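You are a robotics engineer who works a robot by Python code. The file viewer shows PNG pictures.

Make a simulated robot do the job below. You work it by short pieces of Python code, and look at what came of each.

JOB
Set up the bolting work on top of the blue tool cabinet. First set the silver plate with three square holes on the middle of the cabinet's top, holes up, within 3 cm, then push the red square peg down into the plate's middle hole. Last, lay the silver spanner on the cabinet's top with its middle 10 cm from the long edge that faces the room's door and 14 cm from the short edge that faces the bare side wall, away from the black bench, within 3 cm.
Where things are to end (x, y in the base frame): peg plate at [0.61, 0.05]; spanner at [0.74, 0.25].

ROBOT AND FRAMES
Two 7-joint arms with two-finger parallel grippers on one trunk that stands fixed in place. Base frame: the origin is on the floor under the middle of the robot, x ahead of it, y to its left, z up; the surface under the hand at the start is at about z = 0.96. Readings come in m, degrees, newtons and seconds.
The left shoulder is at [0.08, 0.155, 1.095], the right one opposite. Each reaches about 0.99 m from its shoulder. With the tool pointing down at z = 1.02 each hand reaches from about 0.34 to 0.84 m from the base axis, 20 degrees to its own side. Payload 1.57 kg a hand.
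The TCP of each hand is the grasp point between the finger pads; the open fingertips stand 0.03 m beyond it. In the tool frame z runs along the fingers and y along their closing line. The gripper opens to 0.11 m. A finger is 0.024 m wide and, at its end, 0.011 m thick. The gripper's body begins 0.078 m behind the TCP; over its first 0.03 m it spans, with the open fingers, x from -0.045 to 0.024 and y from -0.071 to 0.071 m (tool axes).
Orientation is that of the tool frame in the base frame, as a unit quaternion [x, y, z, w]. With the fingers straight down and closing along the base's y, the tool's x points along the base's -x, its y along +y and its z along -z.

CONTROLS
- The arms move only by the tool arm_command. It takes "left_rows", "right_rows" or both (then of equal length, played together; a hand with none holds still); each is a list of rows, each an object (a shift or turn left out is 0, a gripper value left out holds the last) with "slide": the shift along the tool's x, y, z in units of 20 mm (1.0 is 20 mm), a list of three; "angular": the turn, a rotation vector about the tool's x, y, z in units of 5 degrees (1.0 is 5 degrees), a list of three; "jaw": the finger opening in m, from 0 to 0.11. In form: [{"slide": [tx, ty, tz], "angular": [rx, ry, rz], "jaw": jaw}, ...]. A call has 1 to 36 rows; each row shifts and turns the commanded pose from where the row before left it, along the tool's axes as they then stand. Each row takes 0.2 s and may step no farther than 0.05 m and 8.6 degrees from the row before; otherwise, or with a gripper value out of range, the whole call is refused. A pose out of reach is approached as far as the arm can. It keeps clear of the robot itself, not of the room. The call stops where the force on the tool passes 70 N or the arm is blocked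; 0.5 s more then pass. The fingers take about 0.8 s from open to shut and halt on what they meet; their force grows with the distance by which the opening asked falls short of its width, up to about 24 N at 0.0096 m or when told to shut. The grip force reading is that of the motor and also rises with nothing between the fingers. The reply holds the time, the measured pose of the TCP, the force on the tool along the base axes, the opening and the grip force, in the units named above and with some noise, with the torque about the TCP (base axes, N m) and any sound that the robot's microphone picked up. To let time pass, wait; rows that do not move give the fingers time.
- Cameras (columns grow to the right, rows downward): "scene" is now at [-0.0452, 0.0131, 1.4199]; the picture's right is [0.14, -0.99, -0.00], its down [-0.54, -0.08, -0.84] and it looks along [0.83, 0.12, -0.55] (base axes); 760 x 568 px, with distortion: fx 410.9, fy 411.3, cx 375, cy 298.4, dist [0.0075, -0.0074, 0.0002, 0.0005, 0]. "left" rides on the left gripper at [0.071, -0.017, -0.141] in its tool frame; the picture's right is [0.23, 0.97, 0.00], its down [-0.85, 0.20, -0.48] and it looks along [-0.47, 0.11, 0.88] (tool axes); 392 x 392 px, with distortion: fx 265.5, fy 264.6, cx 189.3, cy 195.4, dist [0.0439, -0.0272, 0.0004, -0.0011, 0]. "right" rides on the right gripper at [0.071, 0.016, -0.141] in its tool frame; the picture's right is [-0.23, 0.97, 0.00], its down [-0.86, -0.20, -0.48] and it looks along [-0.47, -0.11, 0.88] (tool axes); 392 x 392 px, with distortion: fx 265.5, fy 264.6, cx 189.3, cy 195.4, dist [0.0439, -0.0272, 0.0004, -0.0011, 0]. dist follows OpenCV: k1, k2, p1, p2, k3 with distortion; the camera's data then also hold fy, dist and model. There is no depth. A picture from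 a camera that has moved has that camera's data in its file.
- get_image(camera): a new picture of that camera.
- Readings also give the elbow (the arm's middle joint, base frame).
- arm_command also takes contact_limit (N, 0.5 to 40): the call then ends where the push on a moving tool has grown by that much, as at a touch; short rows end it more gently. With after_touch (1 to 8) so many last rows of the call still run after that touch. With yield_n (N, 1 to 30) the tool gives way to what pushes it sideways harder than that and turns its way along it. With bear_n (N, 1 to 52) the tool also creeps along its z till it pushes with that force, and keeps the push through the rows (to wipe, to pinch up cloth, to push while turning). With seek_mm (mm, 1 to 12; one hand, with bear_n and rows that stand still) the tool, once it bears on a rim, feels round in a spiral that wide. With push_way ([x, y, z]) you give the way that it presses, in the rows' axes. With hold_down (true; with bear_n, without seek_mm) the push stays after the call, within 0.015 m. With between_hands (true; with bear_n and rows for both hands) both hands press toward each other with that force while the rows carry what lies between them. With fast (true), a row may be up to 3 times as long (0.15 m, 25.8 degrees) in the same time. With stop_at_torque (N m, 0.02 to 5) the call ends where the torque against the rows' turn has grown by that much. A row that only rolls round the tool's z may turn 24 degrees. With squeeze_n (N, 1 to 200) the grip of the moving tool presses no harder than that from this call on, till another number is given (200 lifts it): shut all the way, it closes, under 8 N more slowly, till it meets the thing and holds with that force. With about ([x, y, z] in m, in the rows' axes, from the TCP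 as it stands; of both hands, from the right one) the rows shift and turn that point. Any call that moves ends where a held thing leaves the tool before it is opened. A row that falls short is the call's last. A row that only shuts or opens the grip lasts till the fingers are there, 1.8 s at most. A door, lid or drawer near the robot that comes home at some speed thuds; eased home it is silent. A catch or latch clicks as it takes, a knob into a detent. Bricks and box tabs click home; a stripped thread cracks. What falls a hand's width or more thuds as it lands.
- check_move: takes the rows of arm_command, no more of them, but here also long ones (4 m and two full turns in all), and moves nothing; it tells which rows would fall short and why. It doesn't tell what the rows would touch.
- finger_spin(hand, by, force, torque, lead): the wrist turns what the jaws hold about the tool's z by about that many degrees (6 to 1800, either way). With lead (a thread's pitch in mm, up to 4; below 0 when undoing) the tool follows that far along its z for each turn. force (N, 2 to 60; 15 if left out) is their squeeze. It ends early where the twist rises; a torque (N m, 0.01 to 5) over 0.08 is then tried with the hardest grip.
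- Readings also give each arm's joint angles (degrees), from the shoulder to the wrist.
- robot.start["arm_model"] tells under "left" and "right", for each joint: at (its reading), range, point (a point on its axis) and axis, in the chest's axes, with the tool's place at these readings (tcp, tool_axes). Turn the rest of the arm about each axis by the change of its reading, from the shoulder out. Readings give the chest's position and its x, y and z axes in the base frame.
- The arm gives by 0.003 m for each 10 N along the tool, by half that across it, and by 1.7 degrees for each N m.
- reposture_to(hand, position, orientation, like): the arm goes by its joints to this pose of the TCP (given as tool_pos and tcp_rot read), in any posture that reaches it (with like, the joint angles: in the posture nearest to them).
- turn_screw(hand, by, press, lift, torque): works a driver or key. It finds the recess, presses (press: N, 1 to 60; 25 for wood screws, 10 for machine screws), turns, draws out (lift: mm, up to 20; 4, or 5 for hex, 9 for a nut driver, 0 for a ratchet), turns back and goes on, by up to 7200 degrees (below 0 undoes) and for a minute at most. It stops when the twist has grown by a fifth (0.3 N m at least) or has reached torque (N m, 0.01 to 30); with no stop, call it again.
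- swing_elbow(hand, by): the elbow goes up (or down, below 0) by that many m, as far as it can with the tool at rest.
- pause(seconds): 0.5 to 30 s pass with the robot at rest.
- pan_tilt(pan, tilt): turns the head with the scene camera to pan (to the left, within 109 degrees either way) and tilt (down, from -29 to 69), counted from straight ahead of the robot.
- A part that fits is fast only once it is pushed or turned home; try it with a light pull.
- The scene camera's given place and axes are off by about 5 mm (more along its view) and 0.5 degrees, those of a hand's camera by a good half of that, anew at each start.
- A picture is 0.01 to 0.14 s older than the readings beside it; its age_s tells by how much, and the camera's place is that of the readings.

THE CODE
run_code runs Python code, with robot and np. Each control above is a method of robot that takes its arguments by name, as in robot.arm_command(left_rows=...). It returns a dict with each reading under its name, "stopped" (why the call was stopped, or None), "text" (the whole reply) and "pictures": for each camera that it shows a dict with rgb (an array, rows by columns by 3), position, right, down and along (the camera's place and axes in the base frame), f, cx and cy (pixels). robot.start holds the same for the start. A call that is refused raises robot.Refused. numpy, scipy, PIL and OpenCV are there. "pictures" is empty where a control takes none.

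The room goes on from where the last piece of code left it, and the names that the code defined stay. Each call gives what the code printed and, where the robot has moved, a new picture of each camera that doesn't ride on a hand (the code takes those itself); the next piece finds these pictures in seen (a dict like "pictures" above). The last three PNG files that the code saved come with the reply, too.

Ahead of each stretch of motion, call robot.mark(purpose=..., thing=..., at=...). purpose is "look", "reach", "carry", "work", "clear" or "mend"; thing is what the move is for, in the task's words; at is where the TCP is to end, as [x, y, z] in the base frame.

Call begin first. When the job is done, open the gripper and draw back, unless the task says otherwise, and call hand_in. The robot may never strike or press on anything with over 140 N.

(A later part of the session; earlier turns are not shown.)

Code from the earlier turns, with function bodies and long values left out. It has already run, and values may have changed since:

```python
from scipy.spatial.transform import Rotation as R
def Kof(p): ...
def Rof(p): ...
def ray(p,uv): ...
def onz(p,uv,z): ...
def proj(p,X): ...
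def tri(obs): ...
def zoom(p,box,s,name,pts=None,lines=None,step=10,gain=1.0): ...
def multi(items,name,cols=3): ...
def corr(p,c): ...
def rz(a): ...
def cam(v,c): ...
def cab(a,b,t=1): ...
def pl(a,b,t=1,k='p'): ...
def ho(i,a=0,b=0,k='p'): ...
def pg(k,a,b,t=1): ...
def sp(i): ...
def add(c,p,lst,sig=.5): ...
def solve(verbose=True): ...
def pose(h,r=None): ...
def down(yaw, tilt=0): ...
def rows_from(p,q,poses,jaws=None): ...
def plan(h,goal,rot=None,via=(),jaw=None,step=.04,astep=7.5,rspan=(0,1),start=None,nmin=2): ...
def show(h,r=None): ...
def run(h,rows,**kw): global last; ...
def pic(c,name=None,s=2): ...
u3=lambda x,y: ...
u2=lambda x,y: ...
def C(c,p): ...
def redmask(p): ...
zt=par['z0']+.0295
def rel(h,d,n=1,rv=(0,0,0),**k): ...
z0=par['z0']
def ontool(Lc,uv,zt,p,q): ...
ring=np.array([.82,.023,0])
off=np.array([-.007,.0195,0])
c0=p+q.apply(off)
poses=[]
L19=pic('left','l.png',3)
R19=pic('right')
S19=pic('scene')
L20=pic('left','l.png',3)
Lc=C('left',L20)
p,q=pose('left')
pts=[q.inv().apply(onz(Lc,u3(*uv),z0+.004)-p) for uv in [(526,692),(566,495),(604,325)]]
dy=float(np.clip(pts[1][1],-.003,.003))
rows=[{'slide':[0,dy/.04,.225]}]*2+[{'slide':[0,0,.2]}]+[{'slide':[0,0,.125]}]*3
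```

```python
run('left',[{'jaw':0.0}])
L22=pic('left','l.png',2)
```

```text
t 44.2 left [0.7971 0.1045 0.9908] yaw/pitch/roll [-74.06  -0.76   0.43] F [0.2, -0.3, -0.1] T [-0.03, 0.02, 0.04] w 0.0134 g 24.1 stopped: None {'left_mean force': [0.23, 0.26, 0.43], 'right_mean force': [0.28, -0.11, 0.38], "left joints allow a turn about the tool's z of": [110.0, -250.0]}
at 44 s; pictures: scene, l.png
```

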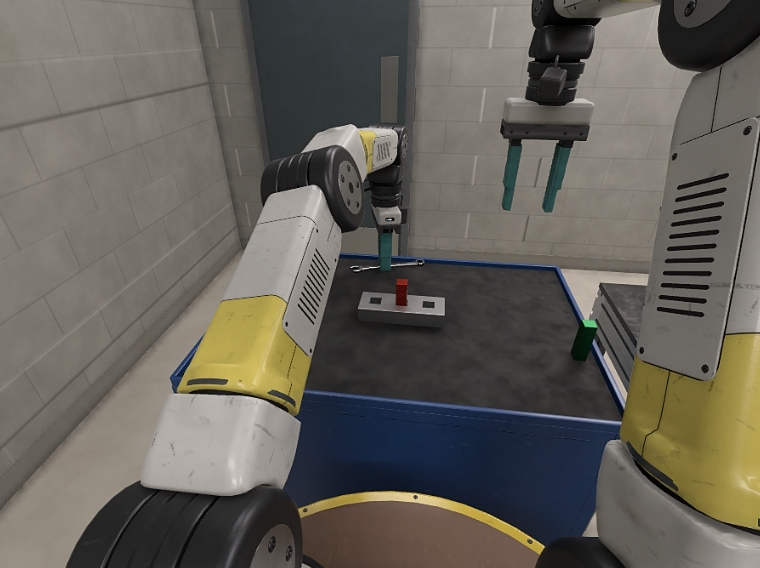

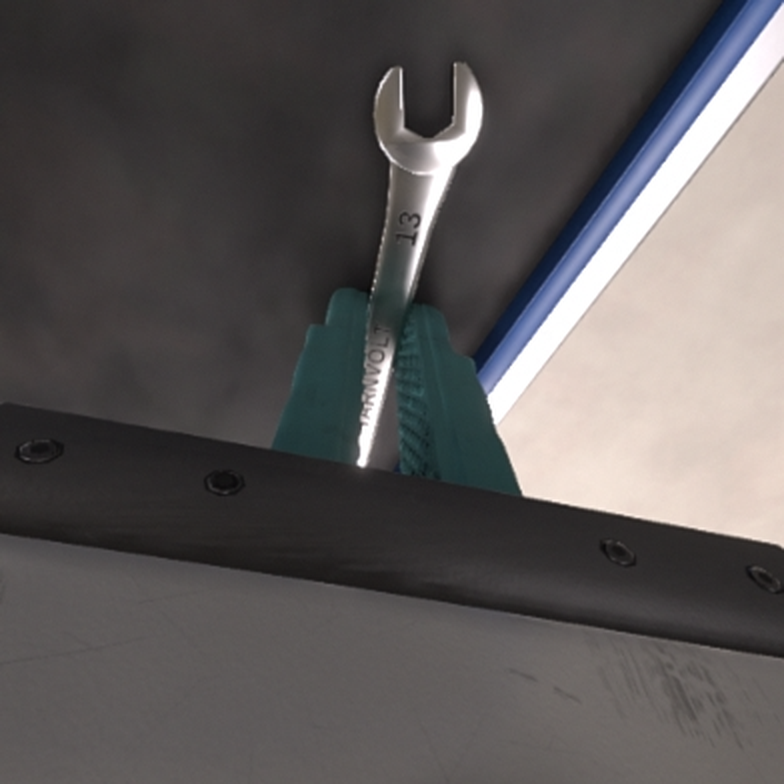

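```python
p,q=pose('left')
robot.mark(purpose='carry',thing='silver spanner',at=[.74,.254,.991])
rows=plan('left',[.74,.254,1.0],R.from_euler('z',-15.5,degrees=True)*q,via=[p+[-.005,.003,.03],[.74,.254,1.025]],step=.03,rspan=(.05,.95))
print(len(rows),robot.check_move(left_rows=rows)['text'])
run('left',rows)
L23=pic('left','l.png',2)
```

```text
9 every row is in reach
t 47.2 left [0.7401 0.2529 0.9989] yaw/pitch/roll [-89.52  -0.97  -0.16] F [-1.1, -0.2, -0.1] T [0.03, 0.0, 0.0] w 0.0134 g 24.3 stopped: None {"left joints allow a turn about the tool's z of": [90.0, -290.0]}
at 47 s; pictures: scene, l.png
```

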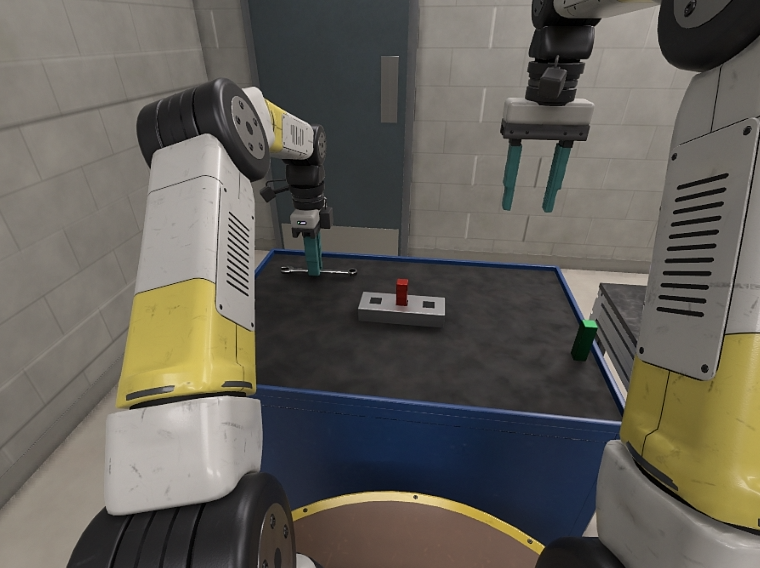

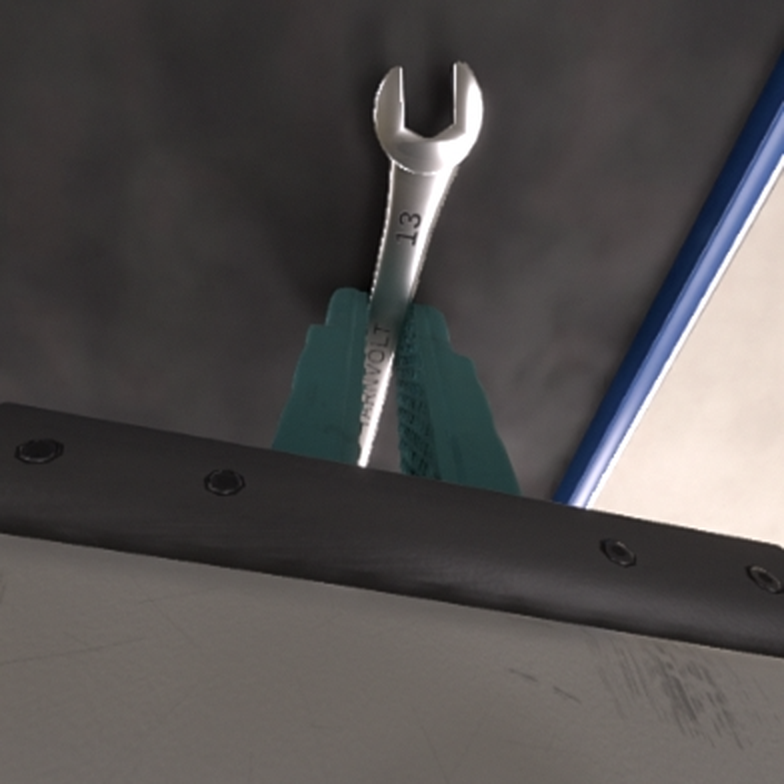

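```python
run('left',[{'slide':[0,0,.175]}]+[{'slide':[0,0,.125]}]*3,contact_limit=3)
p,q=pose('left')
if p[2]<.9925:
    robot.mark(purpose='clear',thing='silver spanner',at=[.69,.27,1.14])
    rows=[{'jaw':.045}]+plan('left',[.69,.27,1.14],q,via=[p+[0,0,.08]],jaw=.09,step=.04)
    run('left',rows)
L24=pic('left','l.png',3); S24=pic('scene'); R24=pic('right','r.png',2)
zoom(S24,(250,235,460,335),7,'a.png')
```

```text
t 48.7 left [0.7404 0.253  0.9908] yaw/pitch/roll [-89.51  -0.97   0.  ] F [0.6, -1.4, -0.6] T [-0.02, -0.01, 0.01] w 0.0134 g 23.8 stopped: stopped in row 4 (left hand): the force on the tool changed by as much as was asked; the commanded pose now lies on the row's line, as far along as the tool got {"left joints allow a turn about the tool's z of": [90.0, -290.0], 'stopped in row 4 (left hand)': "the force on the tool changed by as much as was asked; the commanded pose now lies on the row's line, as far along as the tool got"}
t 51.1 left [0.69   0.2704 1.1384] yaw/pitch/roll [-89.51  -1.22  -0.08] F [-0.2, 0.2, 0.3] T [-0.01, -0.01, 0.01] w 0.0905 g 0.0 stopped: None {"left joints allow a turn about the tool's z of": [90.0, -290.0]}
at 51 s; pictures: scene, l.png, r.png, a.png
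```

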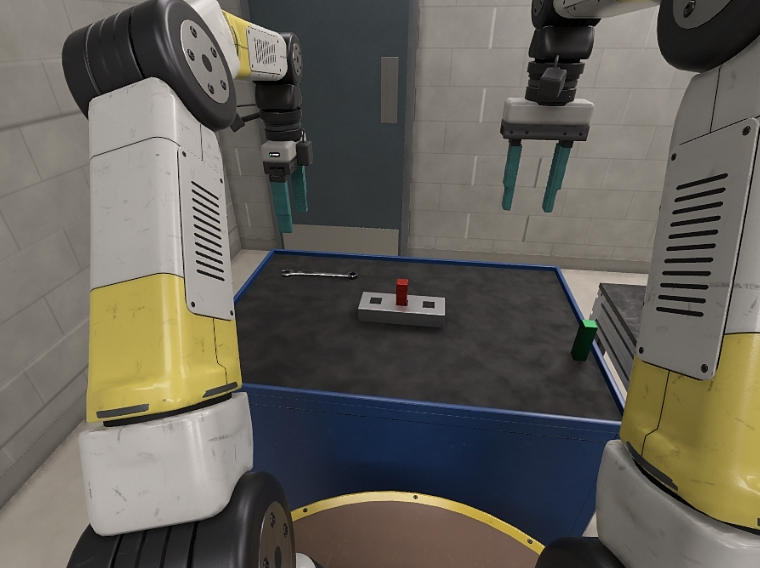

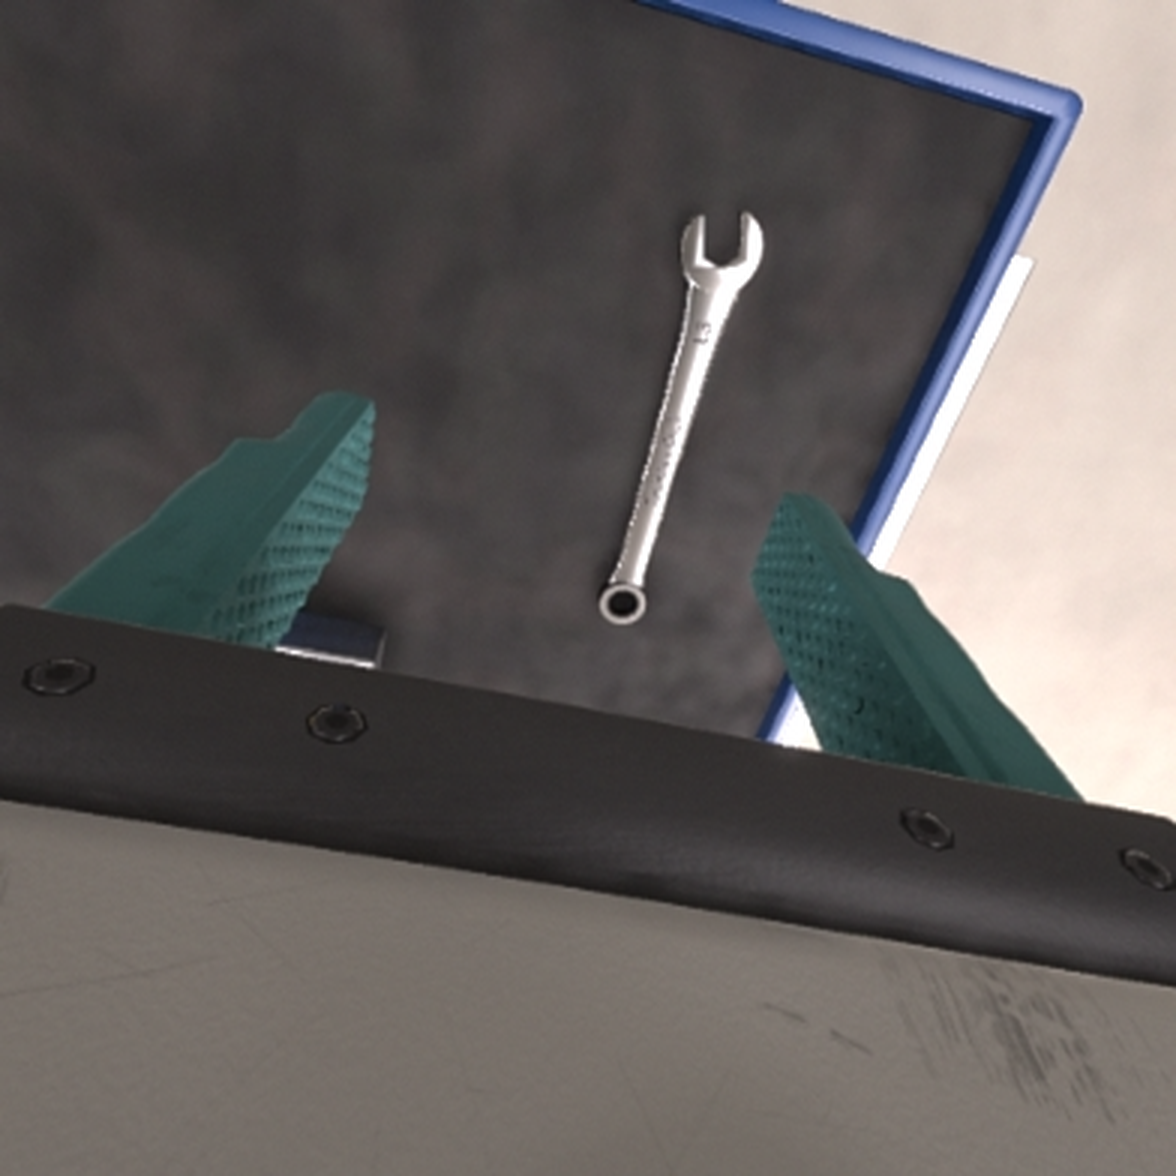

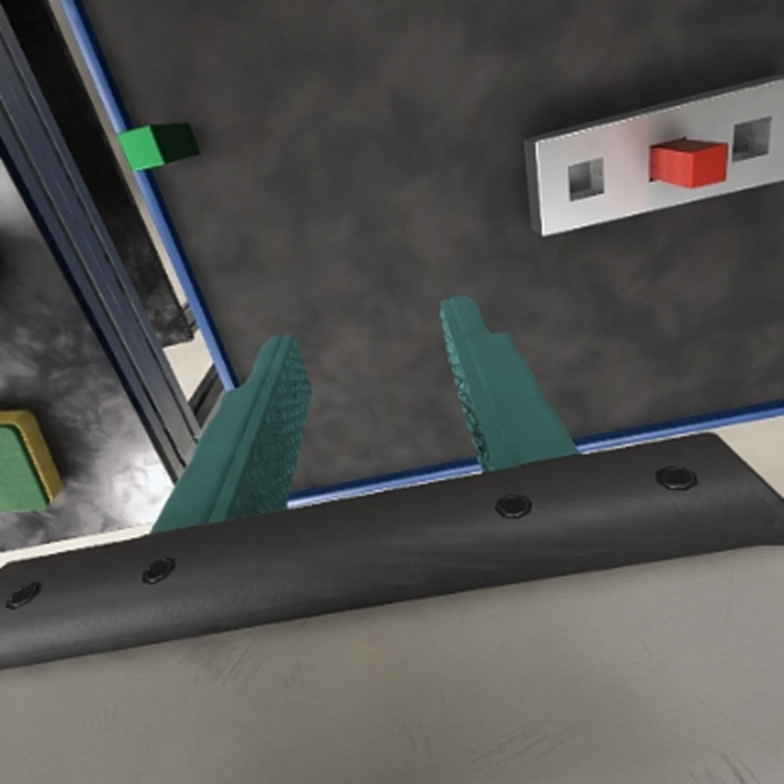

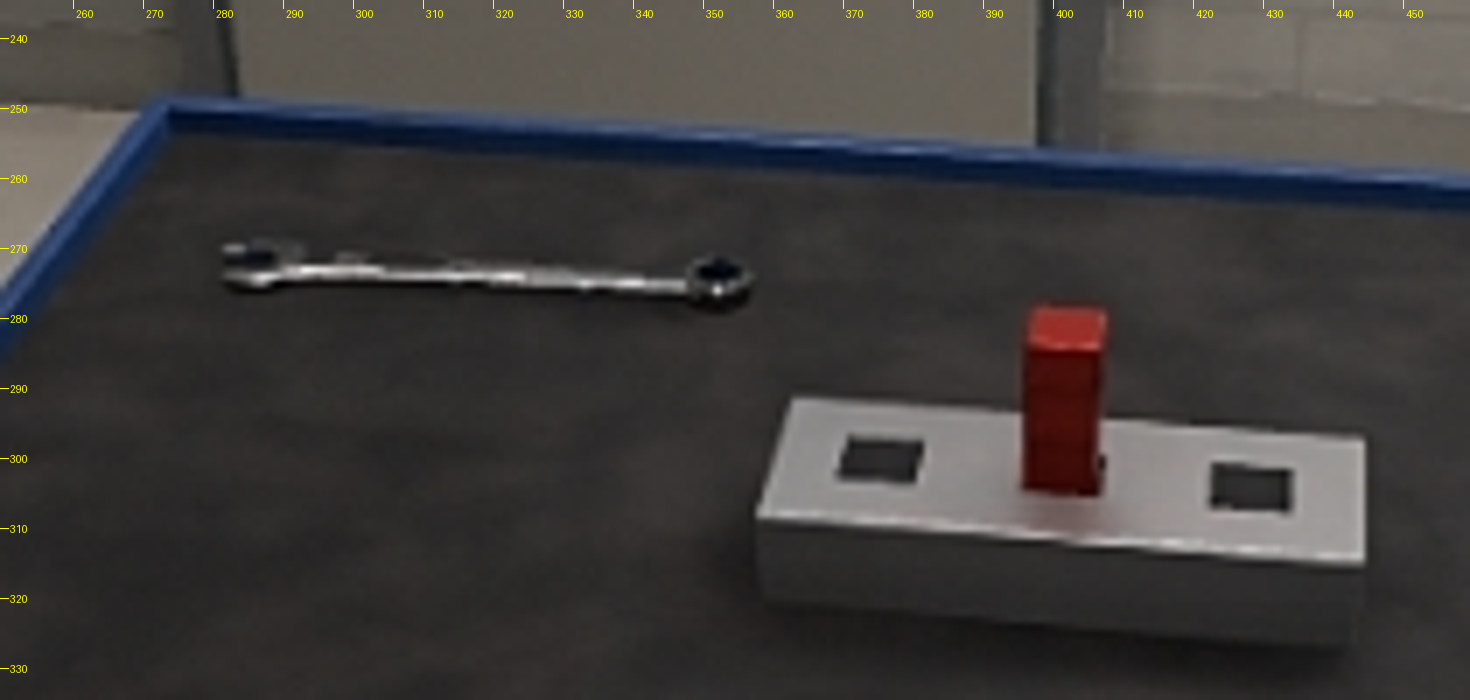

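```python
Lc=C('left',L24)
a=onz(Lc,u3(730,210),z0+.006); b=onz(Lc,u3(617,625),z0+.012); c=onz(Lc,u3(1086,96),z0+.009)
m=(a+b)/2; print('spanner middle',m,'to edges',(c-m)[:2])
Sc=C('scene',S24); print('plate',(onz(Sc,(375.3,300.1),zt)+onz(Sc,(428.3,304.2),zt))/2)
```

```text
spanner middle [0.738  0.2447 0.9706] to edges [0.0995 0.1449]
plate [0.6088 0.0485 0.9911]
at 51 s; pictures: none, as the robot has not moved
```

Request:
hand_in()

```text
Handed in.
```

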